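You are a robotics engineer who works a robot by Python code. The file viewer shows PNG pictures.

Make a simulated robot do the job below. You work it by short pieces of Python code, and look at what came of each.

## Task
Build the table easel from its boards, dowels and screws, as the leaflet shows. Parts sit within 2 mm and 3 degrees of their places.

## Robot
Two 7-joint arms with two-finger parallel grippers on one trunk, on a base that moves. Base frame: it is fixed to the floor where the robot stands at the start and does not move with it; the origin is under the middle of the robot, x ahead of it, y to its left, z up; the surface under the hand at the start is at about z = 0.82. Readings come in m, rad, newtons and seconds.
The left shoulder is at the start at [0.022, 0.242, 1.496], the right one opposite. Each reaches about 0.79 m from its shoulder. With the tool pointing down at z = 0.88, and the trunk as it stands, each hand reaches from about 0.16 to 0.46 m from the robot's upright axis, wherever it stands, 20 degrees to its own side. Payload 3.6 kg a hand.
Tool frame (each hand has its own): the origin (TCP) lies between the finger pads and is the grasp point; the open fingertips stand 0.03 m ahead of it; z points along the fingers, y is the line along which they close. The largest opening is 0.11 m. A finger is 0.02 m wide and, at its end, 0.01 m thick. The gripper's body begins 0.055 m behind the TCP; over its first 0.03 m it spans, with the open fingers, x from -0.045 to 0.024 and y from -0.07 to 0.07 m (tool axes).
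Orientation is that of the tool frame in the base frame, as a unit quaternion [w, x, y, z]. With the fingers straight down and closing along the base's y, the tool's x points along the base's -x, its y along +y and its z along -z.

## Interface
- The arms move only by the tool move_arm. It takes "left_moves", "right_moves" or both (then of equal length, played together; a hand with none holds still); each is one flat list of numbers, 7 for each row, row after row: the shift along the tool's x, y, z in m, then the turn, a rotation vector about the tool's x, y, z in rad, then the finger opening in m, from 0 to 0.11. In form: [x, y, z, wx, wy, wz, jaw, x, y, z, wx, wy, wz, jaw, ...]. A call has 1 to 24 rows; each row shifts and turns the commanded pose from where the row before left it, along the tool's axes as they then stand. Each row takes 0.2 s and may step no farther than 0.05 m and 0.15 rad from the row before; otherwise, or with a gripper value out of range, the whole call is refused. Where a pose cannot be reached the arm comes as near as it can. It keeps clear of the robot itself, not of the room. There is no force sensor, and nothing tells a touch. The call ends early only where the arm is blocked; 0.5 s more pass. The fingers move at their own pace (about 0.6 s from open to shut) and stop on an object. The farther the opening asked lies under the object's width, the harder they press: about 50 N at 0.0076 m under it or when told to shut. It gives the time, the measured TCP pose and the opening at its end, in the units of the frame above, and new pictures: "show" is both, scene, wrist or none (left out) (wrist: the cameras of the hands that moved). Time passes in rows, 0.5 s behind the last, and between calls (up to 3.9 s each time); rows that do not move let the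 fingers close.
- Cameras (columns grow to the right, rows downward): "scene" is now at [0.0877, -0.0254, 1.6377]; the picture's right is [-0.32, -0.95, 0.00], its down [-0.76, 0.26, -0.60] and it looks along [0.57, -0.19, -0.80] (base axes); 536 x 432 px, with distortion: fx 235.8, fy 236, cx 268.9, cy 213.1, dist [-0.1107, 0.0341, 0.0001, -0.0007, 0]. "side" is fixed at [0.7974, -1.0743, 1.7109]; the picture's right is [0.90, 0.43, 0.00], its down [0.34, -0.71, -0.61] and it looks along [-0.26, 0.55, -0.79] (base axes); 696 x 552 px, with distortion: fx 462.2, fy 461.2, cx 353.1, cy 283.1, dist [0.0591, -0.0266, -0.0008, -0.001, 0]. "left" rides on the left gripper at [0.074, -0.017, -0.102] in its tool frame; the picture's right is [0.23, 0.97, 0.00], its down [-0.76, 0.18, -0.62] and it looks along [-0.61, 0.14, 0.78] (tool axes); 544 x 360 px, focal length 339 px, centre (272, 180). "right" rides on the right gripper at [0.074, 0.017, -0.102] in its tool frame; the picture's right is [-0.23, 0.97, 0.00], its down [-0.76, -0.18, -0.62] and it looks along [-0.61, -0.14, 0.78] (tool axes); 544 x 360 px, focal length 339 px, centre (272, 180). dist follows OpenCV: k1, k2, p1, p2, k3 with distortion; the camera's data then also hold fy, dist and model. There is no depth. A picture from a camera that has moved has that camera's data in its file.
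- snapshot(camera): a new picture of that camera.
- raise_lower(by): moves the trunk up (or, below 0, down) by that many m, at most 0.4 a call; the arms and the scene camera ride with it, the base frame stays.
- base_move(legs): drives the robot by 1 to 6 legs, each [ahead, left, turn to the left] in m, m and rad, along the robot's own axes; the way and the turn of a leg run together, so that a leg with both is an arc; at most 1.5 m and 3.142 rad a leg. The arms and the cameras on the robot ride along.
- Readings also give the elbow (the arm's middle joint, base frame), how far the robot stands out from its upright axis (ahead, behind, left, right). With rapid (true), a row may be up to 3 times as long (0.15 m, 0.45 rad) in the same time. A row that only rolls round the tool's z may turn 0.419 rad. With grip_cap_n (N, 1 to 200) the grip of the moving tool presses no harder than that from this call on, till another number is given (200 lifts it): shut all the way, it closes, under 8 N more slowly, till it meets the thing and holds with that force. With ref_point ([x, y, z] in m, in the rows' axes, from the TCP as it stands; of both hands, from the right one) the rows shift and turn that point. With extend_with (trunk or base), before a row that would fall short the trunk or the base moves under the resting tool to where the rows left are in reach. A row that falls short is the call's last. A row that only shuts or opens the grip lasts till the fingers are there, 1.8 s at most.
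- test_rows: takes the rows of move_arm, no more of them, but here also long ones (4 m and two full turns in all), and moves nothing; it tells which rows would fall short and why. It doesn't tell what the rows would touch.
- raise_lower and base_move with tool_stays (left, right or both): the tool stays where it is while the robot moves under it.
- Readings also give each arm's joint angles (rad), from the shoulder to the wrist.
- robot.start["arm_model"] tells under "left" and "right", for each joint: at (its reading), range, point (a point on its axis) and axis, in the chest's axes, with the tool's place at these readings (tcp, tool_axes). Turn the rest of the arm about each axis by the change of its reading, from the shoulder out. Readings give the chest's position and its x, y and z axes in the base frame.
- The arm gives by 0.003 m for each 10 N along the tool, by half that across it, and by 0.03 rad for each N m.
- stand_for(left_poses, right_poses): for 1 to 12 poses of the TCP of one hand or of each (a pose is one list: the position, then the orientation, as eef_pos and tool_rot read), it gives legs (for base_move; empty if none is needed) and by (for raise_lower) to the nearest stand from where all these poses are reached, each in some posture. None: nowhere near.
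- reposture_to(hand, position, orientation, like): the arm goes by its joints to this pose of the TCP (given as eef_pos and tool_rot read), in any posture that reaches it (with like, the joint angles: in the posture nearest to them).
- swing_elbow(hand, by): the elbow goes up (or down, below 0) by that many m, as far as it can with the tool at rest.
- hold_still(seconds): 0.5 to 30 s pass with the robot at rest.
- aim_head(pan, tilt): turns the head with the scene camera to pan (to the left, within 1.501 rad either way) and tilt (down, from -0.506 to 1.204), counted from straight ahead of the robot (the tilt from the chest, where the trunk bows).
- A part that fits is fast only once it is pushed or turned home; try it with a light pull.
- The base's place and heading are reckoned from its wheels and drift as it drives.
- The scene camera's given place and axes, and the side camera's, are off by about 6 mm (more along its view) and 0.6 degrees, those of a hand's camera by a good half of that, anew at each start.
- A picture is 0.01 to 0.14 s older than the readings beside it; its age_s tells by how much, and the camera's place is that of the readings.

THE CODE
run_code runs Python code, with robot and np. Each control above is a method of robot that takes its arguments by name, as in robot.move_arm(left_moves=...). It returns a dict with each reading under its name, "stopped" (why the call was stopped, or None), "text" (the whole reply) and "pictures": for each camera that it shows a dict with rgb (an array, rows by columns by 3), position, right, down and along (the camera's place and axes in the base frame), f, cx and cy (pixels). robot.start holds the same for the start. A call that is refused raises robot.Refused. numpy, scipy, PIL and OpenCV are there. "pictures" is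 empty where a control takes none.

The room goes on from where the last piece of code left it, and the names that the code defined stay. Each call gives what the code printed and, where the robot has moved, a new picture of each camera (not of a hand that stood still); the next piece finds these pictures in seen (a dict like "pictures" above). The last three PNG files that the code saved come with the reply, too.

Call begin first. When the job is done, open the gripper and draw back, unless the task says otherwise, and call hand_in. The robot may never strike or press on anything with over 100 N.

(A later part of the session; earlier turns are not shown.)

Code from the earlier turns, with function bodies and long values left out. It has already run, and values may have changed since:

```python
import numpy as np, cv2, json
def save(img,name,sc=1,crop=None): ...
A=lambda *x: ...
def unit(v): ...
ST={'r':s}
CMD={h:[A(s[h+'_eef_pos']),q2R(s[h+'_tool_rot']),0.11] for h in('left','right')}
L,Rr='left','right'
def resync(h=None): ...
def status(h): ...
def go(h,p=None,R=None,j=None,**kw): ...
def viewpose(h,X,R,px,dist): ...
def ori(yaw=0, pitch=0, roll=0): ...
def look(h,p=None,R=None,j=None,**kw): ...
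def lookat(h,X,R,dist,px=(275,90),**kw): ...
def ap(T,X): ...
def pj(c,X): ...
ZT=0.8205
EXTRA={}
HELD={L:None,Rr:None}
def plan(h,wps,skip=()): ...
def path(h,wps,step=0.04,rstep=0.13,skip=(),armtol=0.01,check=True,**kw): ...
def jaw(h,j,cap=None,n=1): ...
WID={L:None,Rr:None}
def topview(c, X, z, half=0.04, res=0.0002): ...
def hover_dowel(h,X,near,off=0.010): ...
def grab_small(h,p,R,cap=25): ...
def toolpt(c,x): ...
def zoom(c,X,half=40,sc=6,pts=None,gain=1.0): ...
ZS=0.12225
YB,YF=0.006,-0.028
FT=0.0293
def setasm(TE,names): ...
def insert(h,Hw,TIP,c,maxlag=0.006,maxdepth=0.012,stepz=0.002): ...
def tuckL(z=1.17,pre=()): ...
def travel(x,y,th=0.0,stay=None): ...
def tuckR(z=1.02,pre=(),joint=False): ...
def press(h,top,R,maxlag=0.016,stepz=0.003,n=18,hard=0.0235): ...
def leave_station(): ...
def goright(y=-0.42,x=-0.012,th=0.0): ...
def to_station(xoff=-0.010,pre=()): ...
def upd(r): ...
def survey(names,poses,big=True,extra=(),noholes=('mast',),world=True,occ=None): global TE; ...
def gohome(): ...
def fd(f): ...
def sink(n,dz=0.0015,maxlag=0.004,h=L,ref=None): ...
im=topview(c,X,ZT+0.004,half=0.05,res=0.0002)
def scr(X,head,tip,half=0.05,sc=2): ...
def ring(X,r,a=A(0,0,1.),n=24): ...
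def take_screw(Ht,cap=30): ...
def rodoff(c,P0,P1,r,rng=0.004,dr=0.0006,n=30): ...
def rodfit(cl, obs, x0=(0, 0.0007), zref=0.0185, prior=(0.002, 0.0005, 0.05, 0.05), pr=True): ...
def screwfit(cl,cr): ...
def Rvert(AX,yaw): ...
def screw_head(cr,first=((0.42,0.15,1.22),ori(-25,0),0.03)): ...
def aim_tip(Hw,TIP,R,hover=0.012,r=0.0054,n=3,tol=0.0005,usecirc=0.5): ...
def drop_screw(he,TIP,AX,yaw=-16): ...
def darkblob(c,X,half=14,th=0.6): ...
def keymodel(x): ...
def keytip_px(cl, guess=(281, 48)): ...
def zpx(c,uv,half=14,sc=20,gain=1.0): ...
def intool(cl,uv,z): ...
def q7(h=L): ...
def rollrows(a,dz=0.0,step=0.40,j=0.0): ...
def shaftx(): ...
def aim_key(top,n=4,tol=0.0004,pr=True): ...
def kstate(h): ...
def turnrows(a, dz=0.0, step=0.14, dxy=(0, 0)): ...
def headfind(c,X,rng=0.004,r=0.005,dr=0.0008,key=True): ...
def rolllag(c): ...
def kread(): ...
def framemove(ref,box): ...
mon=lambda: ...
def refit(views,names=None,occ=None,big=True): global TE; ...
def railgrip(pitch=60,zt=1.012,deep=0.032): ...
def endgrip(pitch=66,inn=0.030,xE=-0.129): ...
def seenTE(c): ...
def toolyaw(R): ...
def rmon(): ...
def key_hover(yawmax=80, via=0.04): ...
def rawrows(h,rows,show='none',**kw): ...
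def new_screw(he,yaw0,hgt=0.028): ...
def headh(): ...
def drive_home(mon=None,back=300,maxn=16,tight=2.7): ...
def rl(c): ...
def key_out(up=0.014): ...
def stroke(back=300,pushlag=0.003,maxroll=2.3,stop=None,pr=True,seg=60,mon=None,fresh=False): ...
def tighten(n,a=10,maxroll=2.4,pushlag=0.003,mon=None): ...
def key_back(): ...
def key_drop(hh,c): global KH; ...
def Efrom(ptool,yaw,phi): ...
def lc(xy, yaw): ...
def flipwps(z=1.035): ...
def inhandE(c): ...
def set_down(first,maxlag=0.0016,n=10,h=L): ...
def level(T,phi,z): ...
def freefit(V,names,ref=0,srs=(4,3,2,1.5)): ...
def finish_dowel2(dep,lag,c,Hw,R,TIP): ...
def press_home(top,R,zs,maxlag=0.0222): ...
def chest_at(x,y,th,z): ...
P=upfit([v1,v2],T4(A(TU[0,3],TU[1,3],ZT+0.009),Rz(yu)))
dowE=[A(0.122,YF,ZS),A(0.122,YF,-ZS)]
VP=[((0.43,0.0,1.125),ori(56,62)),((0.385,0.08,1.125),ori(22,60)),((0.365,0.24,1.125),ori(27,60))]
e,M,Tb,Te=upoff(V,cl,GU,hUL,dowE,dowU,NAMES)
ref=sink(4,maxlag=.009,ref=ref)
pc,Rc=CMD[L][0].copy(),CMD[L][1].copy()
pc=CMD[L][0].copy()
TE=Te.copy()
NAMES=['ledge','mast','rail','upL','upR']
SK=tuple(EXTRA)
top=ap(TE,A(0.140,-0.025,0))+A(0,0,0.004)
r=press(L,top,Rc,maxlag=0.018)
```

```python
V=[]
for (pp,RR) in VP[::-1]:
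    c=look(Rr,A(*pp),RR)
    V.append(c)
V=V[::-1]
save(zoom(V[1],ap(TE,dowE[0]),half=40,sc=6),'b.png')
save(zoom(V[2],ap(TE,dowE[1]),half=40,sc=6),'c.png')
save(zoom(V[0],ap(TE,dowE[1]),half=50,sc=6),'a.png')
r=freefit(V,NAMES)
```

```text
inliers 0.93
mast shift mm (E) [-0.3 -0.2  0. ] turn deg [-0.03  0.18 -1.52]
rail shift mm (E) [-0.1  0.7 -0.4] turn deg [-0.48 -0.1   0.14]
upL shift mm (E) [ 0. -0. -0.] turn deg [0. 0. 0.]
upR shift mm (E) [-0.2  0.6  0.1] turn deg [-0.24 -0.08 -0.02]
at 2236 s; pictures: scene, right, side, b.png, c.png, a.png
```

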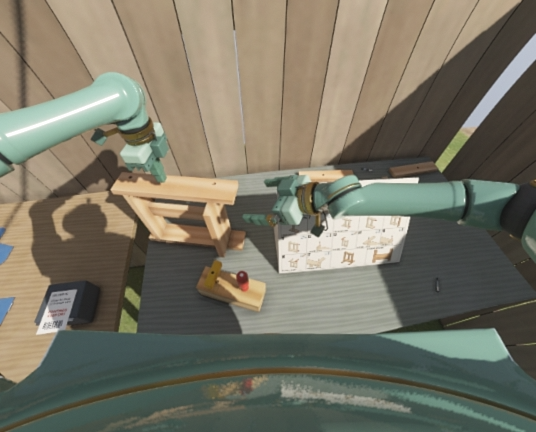

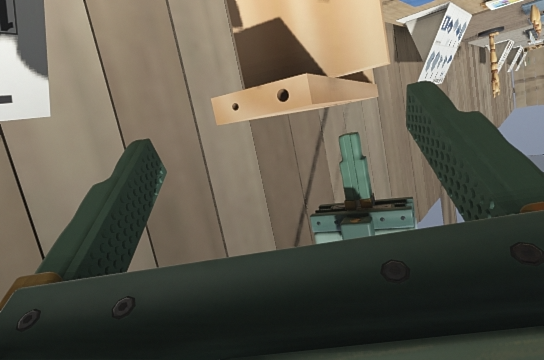

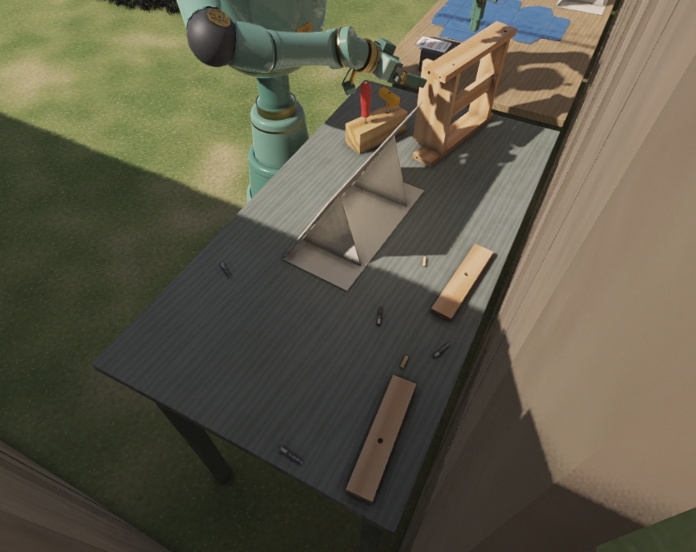

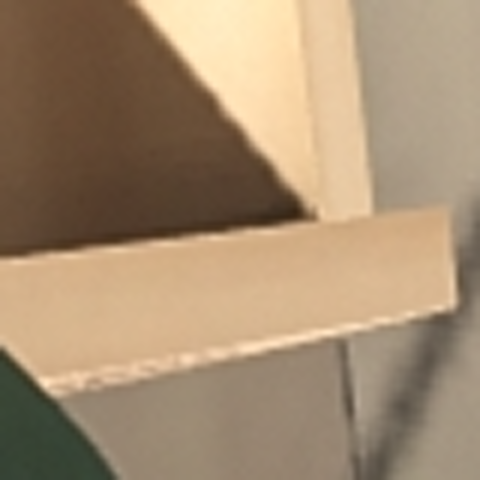

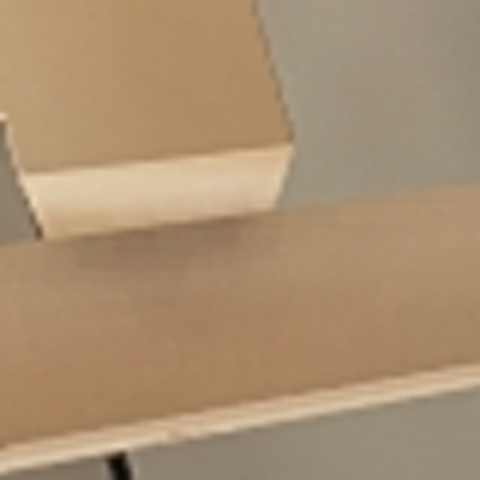

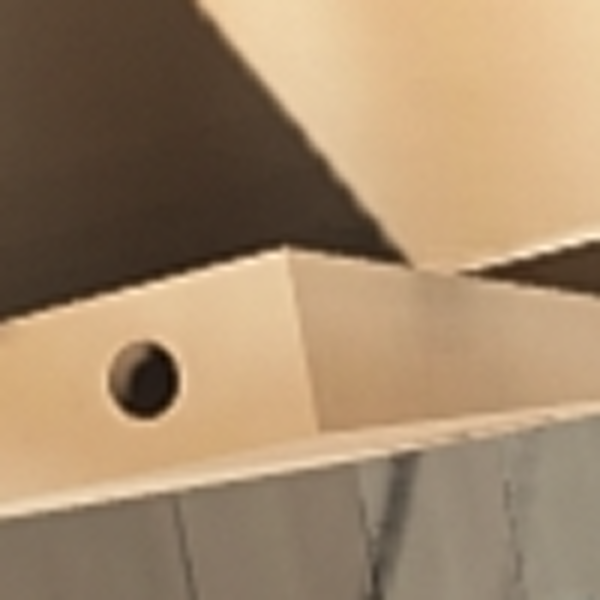

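```python
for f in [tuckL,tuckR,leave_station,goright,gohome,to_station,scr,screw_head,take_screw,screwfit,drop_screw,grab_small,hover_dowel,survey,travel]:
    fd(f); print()
status(L); status(Rr)
print(ST['r'].keys())
print(ST['r']['text'][:1500])
```

```text
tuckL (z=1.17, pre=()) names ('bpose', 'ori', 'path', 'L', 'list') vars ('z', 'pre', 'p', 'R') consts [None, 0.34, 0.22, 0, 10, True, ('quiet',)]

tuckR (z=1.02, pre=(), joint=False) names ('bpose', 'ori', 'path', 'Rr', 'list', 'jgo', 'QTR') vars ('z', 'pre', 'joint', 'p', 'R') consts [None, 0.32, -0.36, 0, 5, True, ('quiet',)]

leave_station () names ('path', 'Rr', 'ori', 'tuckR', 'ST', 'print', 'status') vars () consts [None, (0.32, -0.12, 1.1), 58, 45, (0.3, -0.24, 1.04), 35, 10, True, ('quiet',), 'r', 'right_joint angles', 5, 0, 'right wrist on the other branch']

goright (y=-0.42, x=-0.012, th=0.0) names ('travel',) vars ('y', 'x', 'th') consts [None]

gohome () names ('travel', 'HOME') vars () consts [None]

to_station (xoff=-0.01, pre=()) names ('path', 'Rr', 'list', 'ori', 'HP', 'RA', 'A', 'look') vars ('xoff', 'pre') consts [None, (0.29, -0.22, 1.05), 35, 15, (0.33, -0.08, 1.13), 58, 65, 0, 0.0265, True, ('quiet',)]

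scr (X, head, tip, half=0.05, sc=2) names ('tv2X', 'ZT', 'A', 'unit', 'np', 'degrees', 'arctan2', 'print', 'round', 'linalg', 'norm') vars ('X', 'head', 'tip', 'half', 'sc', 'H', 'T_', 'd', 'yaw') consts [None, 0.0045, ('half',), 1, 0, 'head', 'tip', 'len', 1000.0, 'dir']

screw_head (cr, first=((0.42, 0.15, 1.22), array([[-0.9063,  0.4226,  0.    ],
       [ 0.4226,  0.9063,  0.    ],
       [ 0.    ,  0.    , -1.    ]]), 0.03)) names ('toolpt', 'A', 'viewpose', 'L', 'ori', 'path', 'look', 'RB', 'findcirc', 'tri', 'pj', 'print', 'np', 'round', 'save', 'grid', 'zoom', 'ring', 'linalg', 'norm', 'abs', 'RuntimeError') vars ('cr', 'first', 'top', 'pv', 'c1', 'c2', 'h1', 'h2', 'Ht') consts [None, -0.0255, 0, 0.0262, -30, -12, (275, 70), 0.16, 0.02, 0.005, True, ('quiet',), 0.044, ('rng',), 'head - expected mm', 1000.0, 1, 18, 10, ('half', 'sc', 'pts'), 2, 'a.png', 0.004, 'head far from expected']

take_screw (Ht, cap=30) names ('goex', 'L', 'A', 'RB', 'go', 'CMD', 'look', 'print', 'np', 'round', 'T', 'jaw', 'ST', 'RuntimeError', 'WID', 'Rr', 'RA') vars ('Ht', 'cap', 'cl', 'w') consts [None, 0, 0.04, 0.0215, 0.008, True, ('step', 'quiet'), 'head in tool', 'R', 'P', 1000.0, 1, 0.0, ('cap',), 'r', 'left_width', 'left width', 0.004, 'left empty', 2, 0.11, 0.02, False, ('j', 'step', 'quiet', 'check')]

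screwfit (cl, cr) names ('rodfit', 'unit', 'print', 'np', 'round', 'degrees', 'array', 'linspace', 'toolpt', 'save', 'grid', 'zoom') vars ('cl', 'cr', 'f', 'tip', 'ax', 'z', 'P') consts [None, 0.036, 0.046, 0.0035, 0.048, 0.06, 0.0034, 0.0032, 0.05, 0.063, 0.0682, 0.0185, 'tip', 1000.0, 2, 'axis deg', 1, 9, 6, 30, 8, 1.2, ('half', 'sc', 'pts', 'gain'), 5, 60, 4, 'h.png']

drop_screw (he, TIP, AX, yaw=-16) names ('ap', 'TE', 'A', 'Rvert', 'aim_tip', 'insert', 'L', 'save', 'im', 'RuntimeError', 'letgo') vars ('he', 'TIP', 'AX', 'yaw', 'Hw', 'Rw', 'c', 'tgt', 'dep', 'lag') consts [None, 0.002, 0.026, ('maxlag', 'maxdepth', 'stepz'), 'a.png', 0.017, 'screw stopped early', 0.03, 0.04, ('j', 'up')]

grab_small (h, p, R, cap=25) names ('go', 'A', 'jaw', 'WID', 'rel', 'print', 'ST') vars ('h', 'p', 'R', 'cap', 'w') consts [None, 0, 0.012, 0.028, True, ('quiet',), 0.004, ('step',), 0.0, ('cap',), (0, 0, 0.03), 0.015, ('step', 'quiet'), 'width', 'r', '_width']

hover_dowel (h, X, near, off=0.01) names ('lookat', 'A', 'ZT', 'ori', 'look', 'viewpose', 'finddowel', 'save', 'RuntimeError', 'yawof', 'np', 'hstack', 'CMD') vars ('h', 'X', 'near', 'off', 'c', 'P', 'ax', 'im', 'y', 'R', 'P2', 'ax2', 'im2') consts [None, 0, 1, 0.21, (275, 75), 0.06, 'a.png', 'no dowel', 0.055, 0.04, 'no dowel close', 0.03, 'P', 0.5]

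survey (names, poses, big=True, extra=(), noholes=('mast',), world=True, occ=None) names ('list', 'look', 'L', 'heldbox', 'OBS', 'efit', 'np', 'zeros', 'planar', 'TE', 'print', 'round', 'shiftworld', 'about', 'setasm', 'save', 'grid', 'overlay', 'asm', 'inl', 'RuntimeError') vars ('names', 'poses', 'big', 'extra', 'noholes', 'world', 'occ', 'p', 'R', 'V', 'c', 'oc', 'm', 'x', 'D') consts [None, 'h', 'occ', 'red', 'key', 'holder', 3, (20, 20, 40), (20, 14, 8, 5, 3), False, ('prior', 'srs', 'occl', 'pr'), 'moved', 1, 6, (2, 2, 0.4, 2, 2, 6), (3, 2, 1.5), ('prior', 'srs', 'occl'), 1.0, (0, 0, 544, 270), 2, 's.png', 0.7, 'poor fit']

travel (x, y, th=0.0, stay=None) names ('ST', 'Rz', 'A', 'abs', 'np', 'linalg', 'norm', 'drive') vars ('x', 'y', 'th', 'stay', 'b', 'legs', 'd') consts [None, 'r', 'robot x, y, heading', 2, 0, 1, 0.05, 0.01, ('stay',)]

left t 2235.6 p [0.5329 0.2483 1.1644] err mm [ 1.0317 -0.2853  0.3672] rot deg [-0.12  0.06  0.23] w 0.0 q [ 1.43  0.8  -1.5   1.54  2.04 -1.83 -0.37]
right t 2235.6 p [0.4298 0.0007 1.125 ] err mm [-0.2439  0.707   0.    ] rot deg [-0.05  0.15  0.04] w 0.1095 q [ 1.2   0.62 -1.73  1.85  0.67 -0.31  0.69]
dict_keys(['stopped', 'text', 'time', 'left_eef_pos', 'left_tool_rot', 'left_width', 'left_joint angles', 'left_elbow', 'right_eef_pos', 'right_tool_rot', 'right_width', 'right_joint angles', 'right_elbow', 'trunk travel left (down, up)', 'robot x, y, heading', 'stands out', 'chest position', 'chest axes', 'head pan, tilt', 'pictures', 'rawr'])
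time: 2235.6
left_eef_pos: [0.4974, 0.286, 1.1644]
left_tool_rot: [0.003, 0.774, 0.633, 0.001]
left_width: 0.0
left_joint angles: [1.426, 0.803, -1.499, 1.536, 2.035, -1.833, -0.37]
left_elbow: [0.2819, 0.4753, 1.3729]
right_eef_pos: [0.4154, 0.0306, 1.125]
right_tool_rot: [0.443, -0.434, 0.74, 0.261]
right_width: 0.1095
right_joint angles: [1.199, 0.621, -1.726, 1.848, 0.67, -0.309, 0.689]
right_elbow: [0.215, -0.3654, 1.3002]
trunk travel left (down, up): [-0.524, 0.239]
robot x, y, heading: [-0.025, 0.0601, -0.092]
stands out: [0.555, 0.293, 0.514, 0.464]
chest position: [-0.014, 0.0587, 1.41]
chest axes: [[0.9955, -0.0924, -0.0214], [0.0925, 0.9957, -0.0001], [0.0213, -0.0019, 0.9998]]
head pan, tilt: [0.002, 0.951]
at 2236 s; pictures: none, as the robot has not moved
```

```python
tuckL(z=1.2,pre=[(A(0.53,0.248,1.2),Rc),(A(0.45,0.25,1.22),ori(-50,0))])
leave_station()
goright()
print(ST['r']['robot x, y, heading'])
X=A(0.225,-0.535,ZT)
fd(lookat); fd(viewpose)
status(Rr)
```

```text
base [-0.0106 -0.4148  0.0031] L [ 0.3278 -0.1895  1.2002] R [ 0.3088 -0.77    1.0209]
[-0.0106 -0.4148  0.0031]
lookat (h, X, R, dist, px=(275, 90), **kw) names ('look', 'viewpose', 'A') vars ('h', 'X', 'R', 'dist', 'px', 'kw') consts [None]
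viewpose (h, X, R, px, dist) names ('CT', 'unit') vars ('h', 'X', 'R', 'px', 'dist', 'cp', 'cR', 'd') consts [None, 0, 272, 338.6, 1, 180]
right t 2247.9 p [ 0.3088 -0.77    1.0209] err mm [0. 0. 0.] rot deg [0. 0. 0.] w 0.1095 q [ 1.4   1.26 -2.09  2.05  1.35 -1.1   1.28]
at 2248 s; pictures: scene, right, left, side
```

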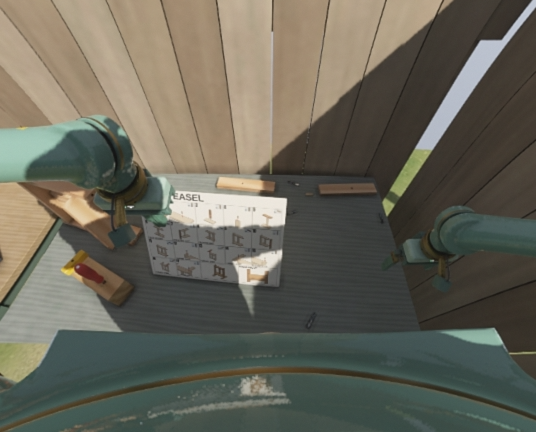

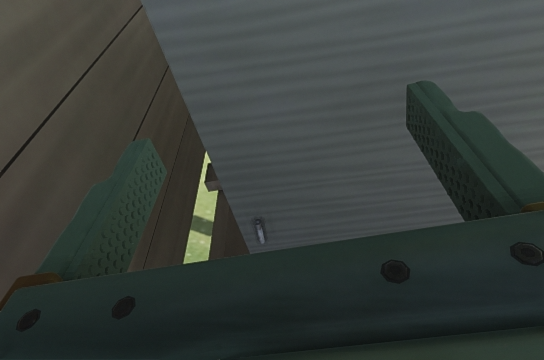

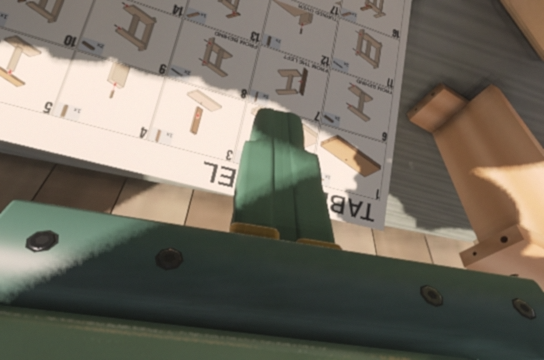

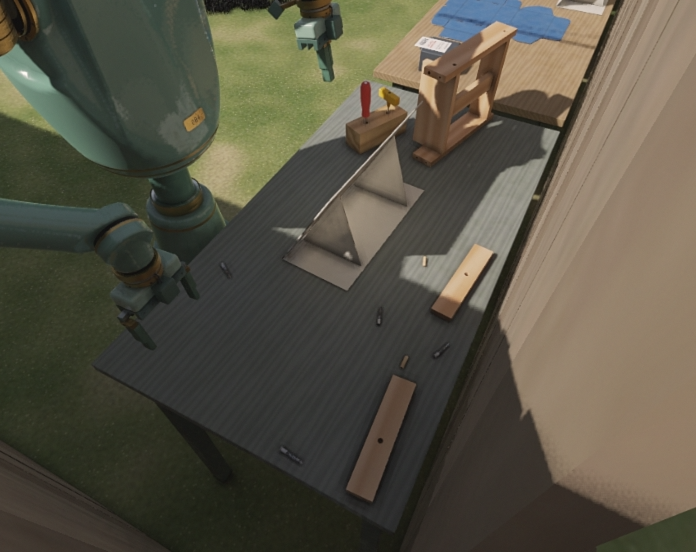

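```python
X=A(0.232,-0.530,ZT)
Rv=ori(-10,0)
pv=viewpose(Rr,X,Rv,(275,80),0.22)
print(pv)
path(Rr,[(A(0.27,-0.62,1.0),ori(0,0)),(pv,Rv)])
c=look(Rr)
save(topview(c,X,ZT+0.0045,half=0.05),'a.png',2)
```

```text
[ 0.2258 -0.5275  0.9241]
right t 2250.0 p [ 0.2251 -0.5266  0.9218] err mm [-0.7376  0.8866 -2.289 ] rot deg [-0.1   0.13 -0.08] w 0.1095 q [ 1.03  0.5  -2.05  1.94  1.15 -1.36  2.31]
at 2251 s; pictures: scene, right, side, a.png
```

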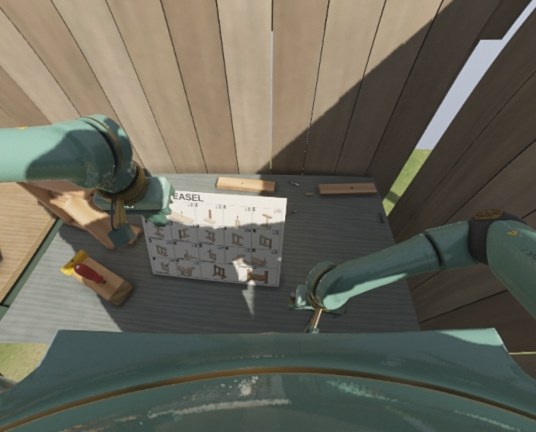

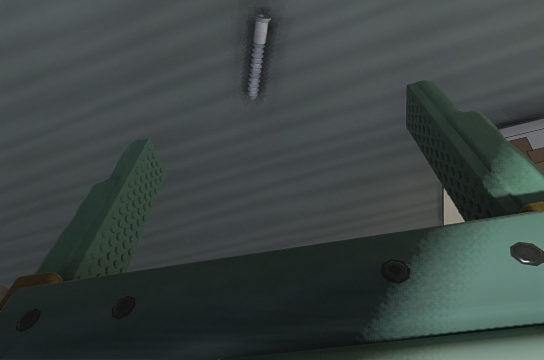

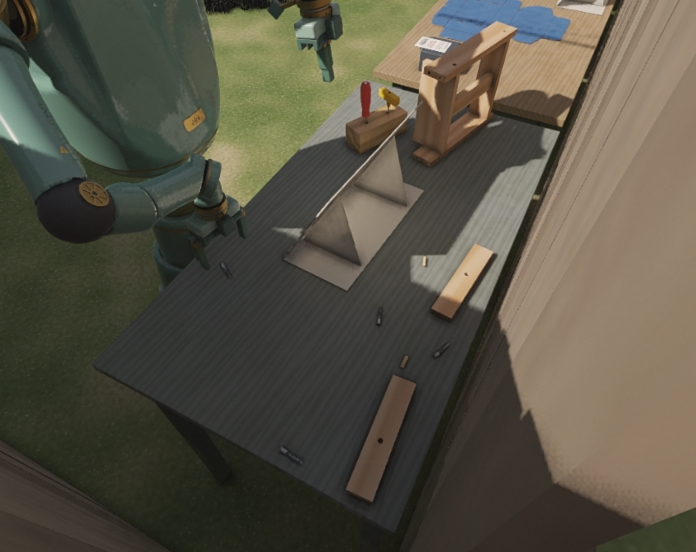

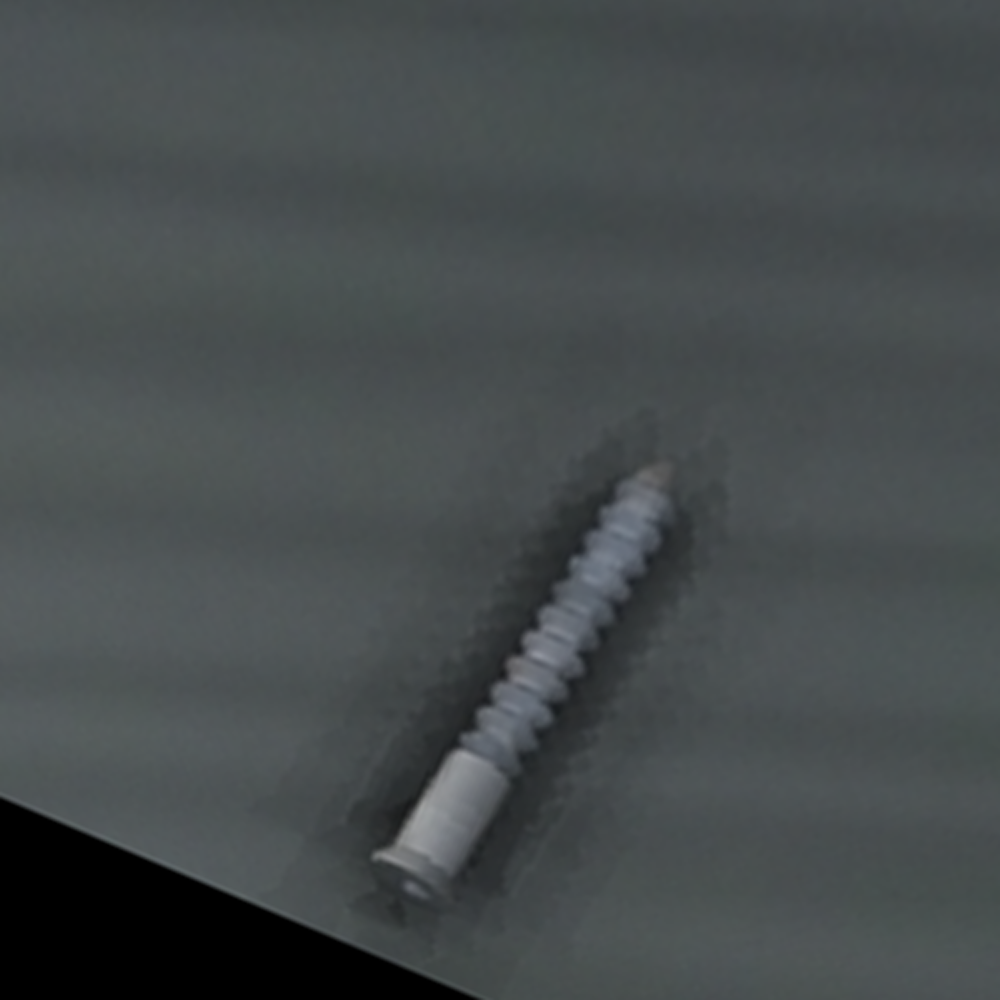

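```python
H,d,ydir=scr(X,(413,885),(668,462))
yw=ydir+180
Rs=ori(yw,0)
g=H+0.0255*d; g[2]=ZT+0.0308
path(Rr,[(A(g[0],g[1],0.95),ori(30,0)),(A(g[0],g[1],0.95),ori(90,0)),(A(g[0],g[1],0.93),Rs),(g+A(0,0,0.04),Rs)])
c=look(Rr,j=0.04)
X=H+0.025*d
save(topview(c,X,ZT+0.0045,half=0.05),'a.png',2)
```

```text
head [ 0.1935 -0.5213  0.825 ] tip [ 0.2358 -0.5468  0.825 ] len 49.4 dir -31.1
right t 2255.8 p [ 0.2175 -0.5345  0.8905] err mm [ 2.1431 -0.0284 -0.8   ] rot deg [-0.22  0.07  0.04] w 0.1095 q [ 1.04  0.45 -2.18  1.86  1.06 -1.21 -0.44]
at 2257 s; pictures: scene, right, side, a.png
```

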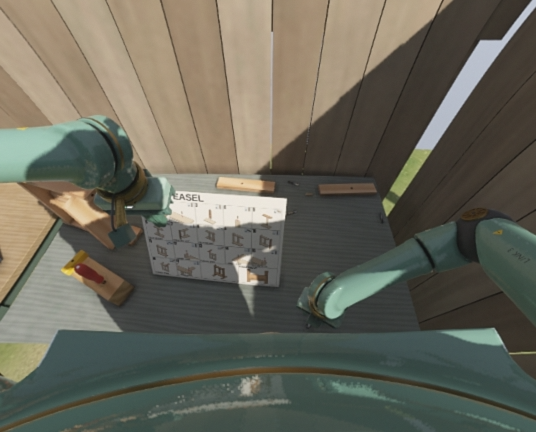

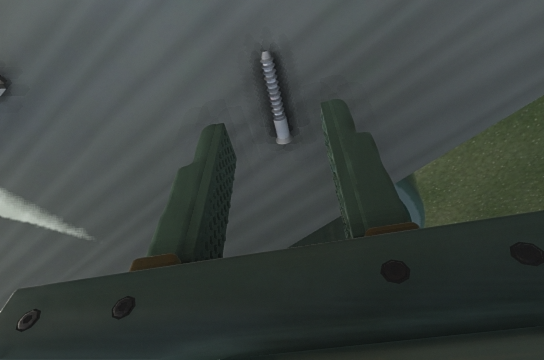

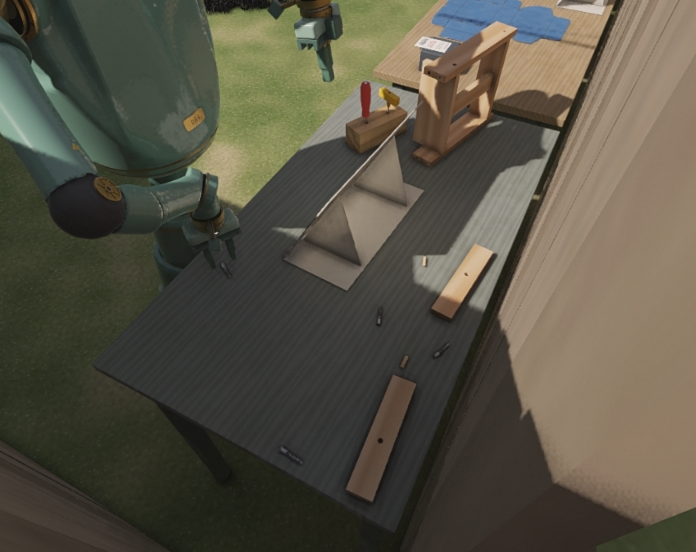

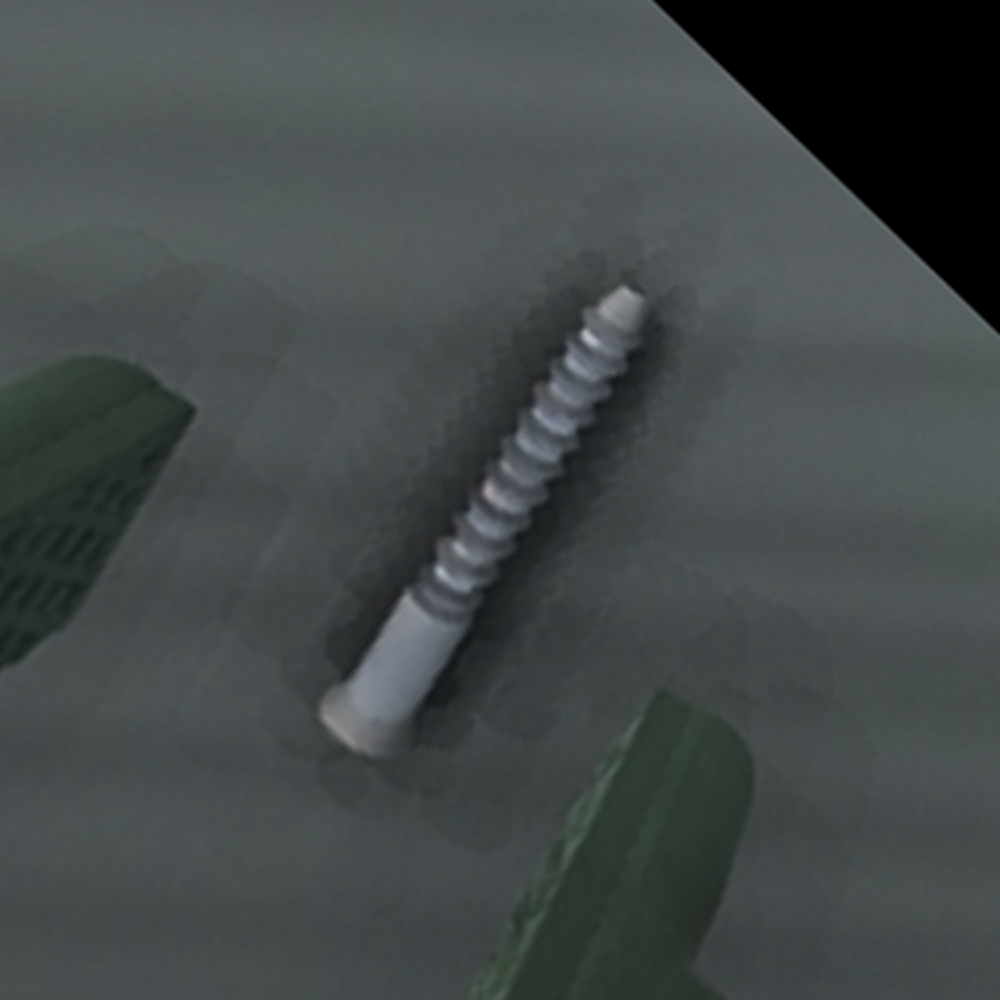

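```python
H,d,ydir=scr(X,(366,726),(629,293))
Rs=ori(ydir+180,0)
g=H+0.0255*d; g[2]=ZT+0.0308
grab_small(Rr,g,Rs)
c=look(Rr)
status(Rr)
```

```text
head [ 0.1923 -0.5208  0.825 ] tip [ 0.2356 -0.5471  0.825 ] len 50.7 dir -31.3
right t 2258.7 p [ 0.2145 -0.5346  0.8498] err mm [ 0.3537 -0.596  -1.5   ] rot deg [-0.18  0.18  0.23] w 0.028 q [ 0.96  0.41 -2.18  1.7   1.   -1.12 -0.5 ]
width 0.0055 0.0055
right t 2261.8 p [ 0.2146 -0.5347  0.8798] err mm [ 0.445 -0.704 -1.5  ] rot deg [ 0.   -0.   -0.02] w 0.0055 q [ 1.01  0.44 -2.17  1.82  1.04 -1.2  -0.45]
at 2262 s; pictures: scene, right, side
```

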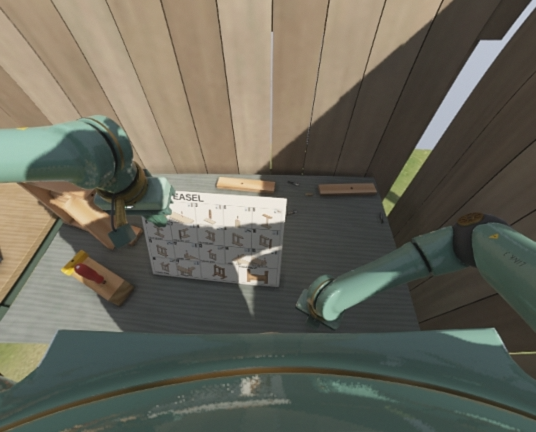

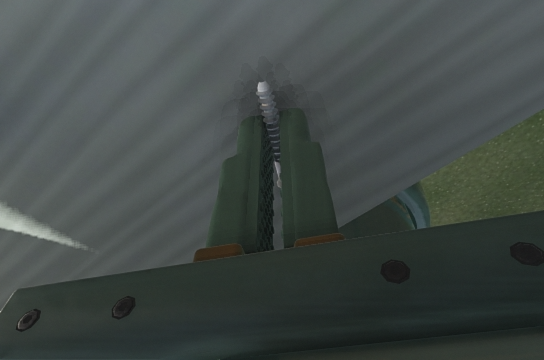

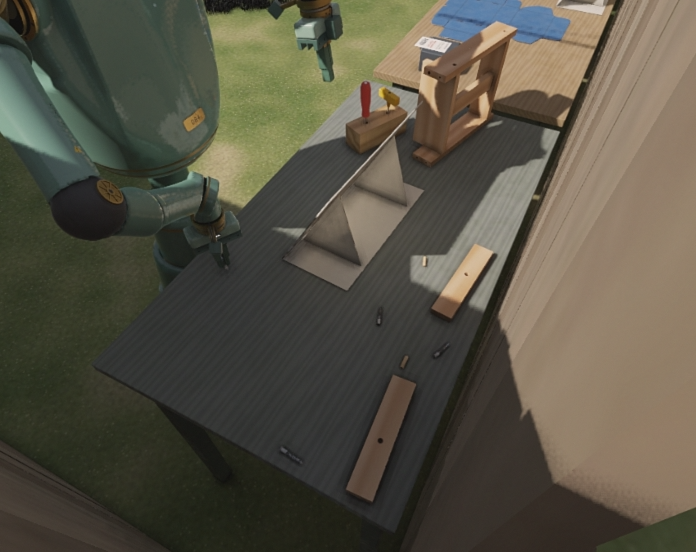

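```python
tuckR(pre=[(A(0.215,-0.535,0.95),Rs),(A(0.24,-0.58,0.98),ori(90,0)),(A(0.28,-0.68,1.0),ori(30,0))])
gohome()
cr=to_station()
status(Rr)
Ht=screw_head(cr)
```

```text
base [-0.0021  0.0641 -0.1619] L [0.3669 0.2288 1.2003] R [ 0.2491 -0.3429  1.017 ]
right t 2275.9 p [ 0.3356 -0.0033  1.1327] err mm [-1.1621 -0.3699  2.7   ] rot deg [0.07 0.4  0.08] w 0.0055 q [ 0.56  0.78 -1.32  1.97  0.46  0.22  0.15]
head - expected mm [-0.9 -0.1  3.2] [0.0003, 0.0003]
at 2280 s; pictures: scene, right, left, side, a.png
```

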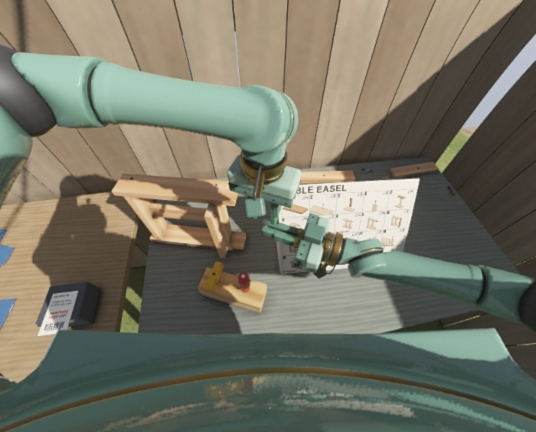

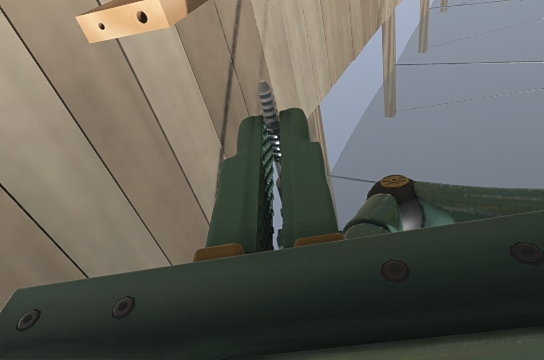

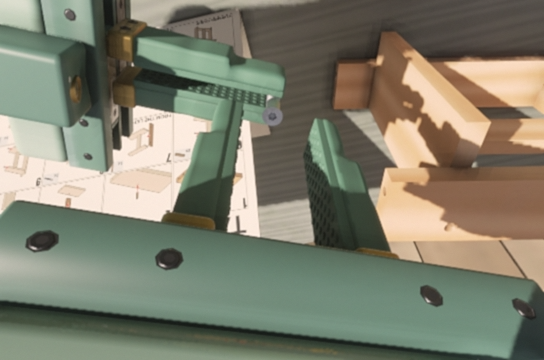

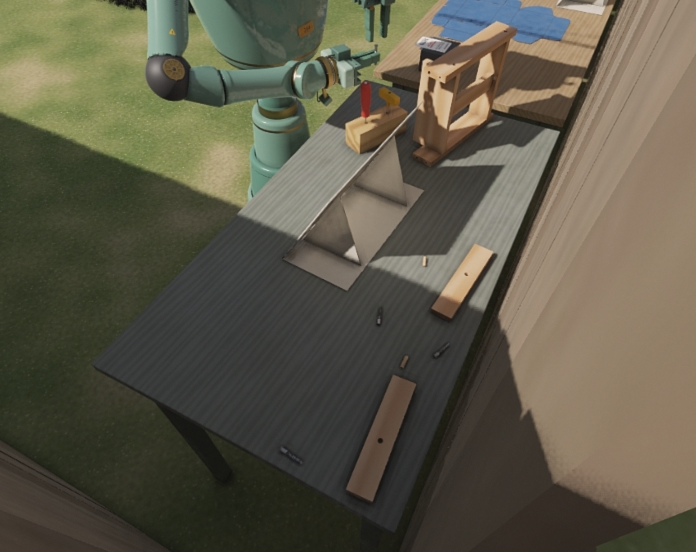

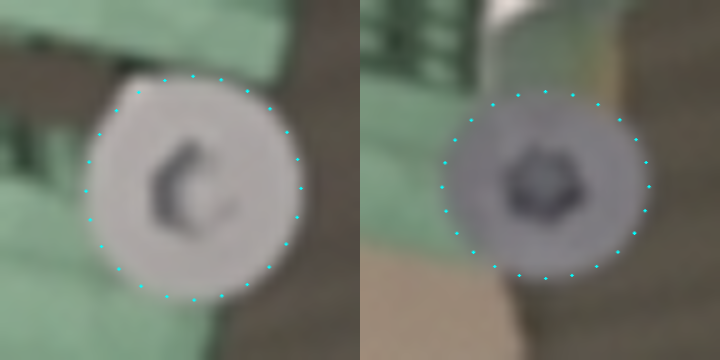

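```python
cl,cr=take_screw(Ht)
TIP,AX=screwfit(cl,cr)
```

```text
head in tool [ 0.1  0.7 18.2]
left width 0.0086
  off 4.00 r 3.0 q 0.67 [-0.25 -0.97 -0.  ]
  off 3.20 r 3.4 q 0.79 [-0.25 -0.97 -0.  ]
  off 1.00 r 2.8 q 0.54 [-1.   -0.09  0.  ]
  off 0.90 r 2.8 q 0.53 [-1.   -0.09  0.  ]
tip [-0.24 -4.03 68.2 ] axis deg [ 1.7 -4. ]
at 2287 s; pictures: scene, right, left, side, h.png
```

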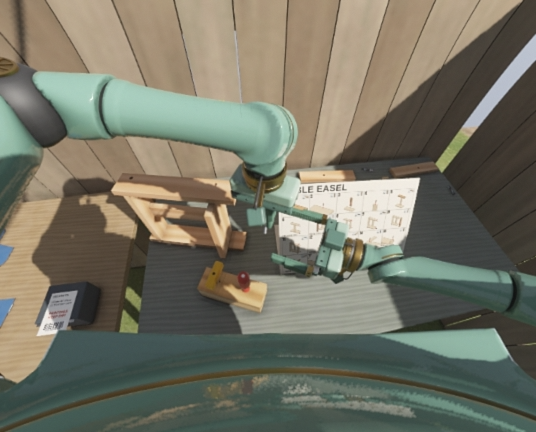

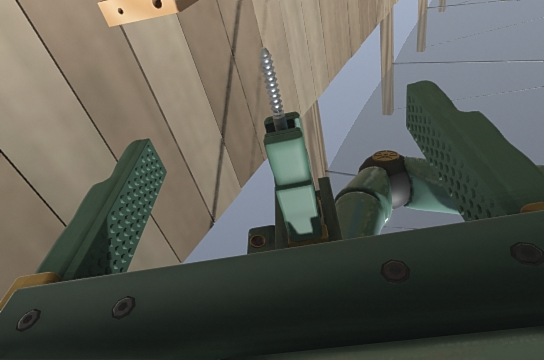

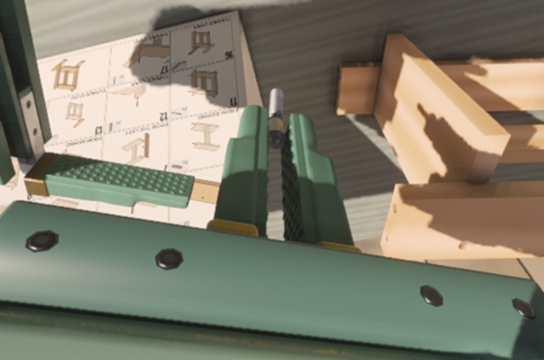

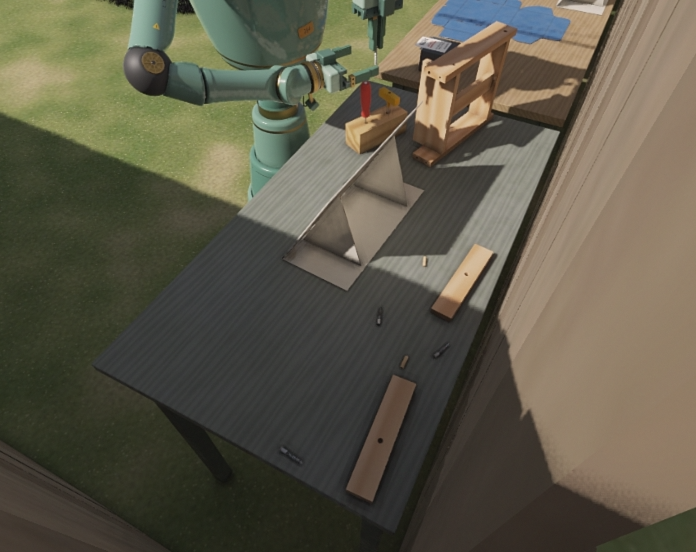

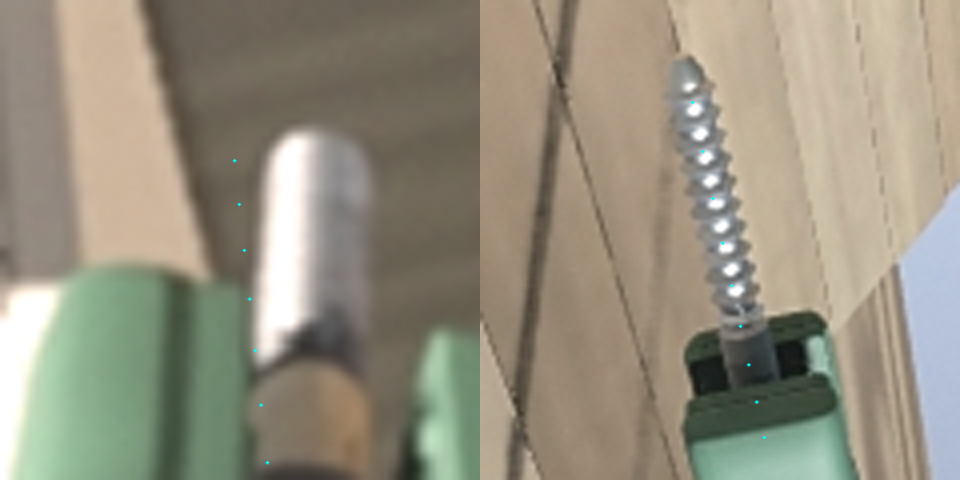

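```python
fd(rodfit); print(cl.keys())
img=im(cl).astype(float)
g=img.mean(2)
for v in (92,96,100,104,108,112,116):
    row=g[v,262:292]
    print(v,np.round(row).astype(int))
P=[toolpt(cl,A(0,0,z)) for z in (0.03,0.04,0.05,0.06,0.068)]
print([np.round(pj(cl,p),1) for p in P])
```

```text
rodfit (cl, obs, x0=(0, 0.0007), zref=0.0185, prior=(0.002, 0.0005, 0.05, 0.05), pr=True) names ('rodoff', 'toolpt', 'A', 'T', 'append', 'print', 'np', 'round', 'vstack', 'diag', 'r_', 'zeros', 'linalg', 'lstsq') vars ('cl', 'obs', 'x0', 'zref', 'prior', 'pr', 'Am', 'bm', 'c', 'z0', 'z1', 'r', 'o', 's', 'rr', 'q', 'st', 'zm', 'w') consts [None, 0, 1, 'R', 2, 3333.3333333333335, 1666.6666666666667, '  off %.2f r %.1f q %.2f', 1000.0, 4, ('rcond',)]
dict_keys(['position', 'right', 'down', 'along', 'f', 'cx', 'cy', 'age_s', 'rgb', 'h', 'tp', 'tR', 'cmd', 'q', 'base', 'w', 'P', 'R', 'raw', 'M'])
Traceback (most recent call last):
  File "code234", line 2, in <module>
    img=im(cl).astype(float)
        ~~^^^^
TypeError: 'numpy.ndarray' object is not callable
at 2287 s; pictures: none, as the robot has not moved
```

```python
img=cl['rgb'].astype(float)
g=img.mean(2)
for v in (92,96,100,104,108,112,116):
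    row=g[v,264:290]
    print(v,np.round(row).astype(int))
P=[toolpt(cl,A(0,0,z)) for z in (0.03,0.04,0.05,0.06,0.068)]
print([np.round(pj(cl,p),1) for p in P])
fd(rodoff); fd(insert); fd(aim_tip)
```

```text
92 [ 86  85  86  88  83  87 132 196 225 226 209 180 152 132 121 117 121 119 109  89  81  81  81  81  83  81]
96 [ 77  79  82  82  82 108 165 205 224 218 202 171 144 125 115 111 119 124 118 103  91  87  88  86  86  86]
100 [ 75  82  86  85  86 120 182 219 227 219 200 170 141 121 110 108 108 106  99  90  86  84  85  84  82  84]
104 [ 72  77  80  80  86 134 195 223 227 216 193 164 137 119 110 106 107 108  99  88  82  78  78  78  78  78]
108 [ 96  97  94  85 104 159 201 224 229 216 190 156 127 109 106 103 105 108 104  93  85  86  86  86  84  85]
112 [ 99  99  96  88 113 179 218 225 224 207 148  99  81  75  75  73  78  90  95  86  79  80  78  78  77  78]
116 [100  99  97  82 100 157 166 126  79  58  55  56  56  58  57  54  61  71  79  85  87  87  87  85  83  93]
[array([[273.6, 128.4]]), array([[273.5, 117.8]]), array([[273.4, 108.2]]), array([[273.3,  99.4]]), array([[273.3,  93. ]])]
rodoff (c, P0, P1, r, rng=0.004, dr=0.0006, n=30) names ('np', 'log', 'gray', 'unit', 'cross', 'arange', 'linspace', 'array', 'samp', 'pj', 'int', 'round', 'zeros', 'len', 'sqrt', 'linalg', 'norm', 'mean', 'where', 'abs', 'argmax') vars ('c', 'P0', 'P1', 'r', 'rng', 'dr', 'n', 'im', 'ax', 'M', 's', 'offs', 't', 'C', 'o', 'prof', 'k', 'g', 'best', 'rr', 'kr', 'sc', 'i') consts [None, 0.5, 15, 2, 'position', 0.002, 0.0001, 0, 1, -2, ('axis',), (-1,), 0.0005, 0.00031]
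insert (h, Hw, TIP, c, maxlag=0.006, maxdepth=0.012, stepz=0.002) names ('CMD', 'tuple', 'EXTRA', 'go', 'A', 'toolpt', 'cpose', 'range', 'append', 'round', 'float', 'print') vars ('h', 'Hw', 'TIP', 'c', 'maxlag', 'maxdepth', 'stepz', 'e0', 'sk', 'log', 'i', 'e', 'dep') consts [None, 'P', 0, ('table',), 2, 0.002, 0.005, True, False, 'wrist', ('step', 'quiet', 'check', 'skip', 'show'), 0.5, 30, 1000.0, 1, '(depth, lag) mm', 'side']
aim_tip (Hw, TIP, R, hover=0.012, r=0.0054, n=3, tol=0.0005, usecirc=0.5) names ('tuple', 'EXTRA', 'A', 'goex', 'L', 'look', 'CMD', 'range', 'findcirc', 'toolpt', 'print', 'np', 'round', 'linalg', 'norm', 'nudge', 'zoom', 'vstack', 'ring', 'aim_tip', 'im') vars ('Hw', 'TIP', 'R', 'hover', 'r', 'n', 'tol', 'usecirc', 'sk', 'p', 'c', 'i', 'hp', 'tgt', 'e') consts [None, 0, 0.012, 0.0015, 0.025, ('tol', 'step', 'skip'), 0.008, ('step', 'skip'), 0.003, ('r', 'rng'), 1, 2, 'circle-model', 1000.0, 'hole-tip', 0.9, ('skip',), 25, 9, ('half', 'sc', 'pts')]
at 2287 s; pictures: none, as the robot has not moved
```

```python
TIP=A(-0.001,0.0018,0.0682); AX=unit(A(0,0.02,1))
heF=A(0.140,YB,ZS); heN=A(0.140,YB,-ZS)
go(L,CMD[L][0]+A(0,0,0.04),quiet=True)
go(L,A(0.42,0.12,1.24),ori(-25,0),quiet=True)
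poses=[(viewpose(L,ap(TE,heN),ori(-25,0),(230,70),0.25),ori(-25,0)),(viewpose(L,ap(TE,A(0.14,YB,0.02)),ori(-16,0),(272,70),0.27),ori(-16,0)),(viewpose(L,ap(TE,heF),ori(0,0),(320,70),0.25),ori(0,0))]
print([np.round(p,3) for p,_ in poses])
print(plan(L,poses))
V=survey(NAMES,poses)
print(TE)
```

```text
[array([0.523, 0.154, 1.23 ]), array([0.549, 0.261, 1.251]), array([0.594, 0.323, 1.23 ])]
hand {} arm {} q [ 1.7   0.76 -1.74  1.17  2.26 -1.84  1.15] True | every row is in reach
None
moved [-3.9  5.3  9.8]
fit n 324 med px 0.15 in 0.86 x [-0.09  0.1   0.42 -0.49 -0.34 -0.15] sd [0.4  0.35 0.29 1.79 1.93 1.22]
[[-0.0009  0.9589  0.2838  0.5558]
 [ 0.0003 -0.2838  0.9589  0.2417]
 [ 1.      0.0009 -0.0001  0.9612]
 [ 0.      0.      0.      1.    ]]
at 2294 s; pictures: scene, right, left, side, s.png
```

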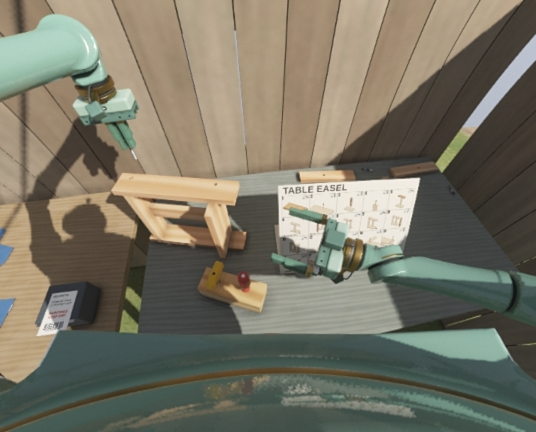

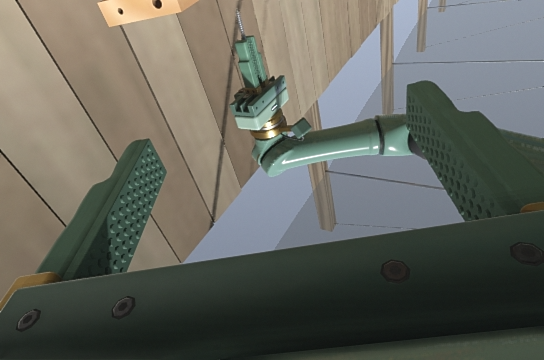

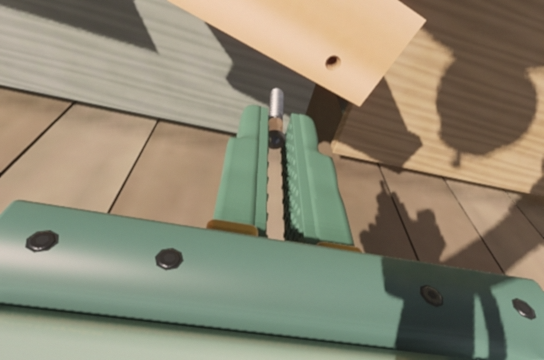

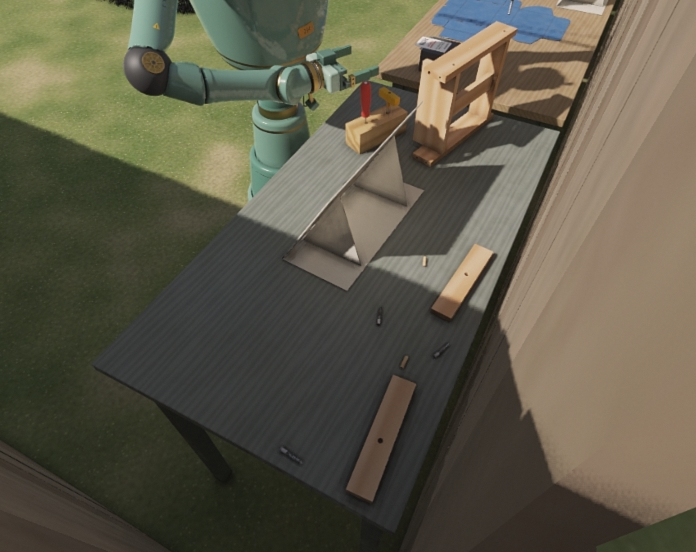

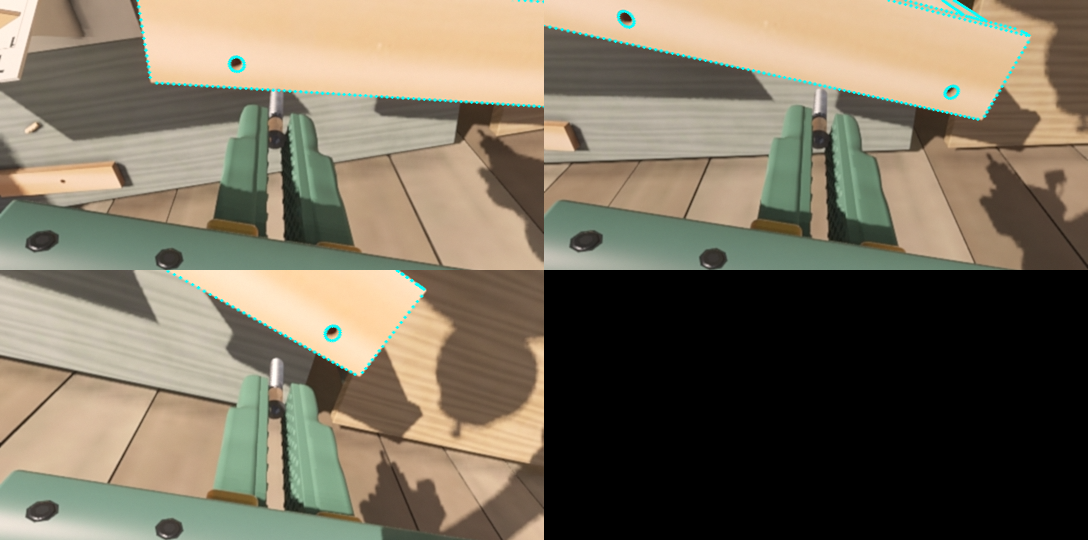

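```python
drop_screw(heF,TIP,AX,yaw=-10)
status(L)
c=look(L)
```

```text
circle-model [ 0.2 -1.3] hole-tip [0.44 1.18]
circle-model [1.3 0.5] hole-tip [ 0.05 -0.36]
(depth, lag) mm [(0.6, -0.6), (2.9, -1.0), (4.5, -0.5), (5.2, 0.8), (7.6, 0.3), (9.4, 0.5), (12.0, -0.1), (14.2, -0.3), (15.7, 0.2), (17.1, 0.9), (17.3, 2.7)] side [-0.3 -1.4]
left t 2308.4 p [0.5945 0.3561 1.1916] err mm [-0.9615 -1.9604  0.0753] rot deg [ 0.33 -0.09 -0.07] w 0.0297 q [ 1.59  0.85 -1.66  1.18  2.17 -1.78  0.88]
at 2309 s; pictures: scene, right, left, side, a.png
```

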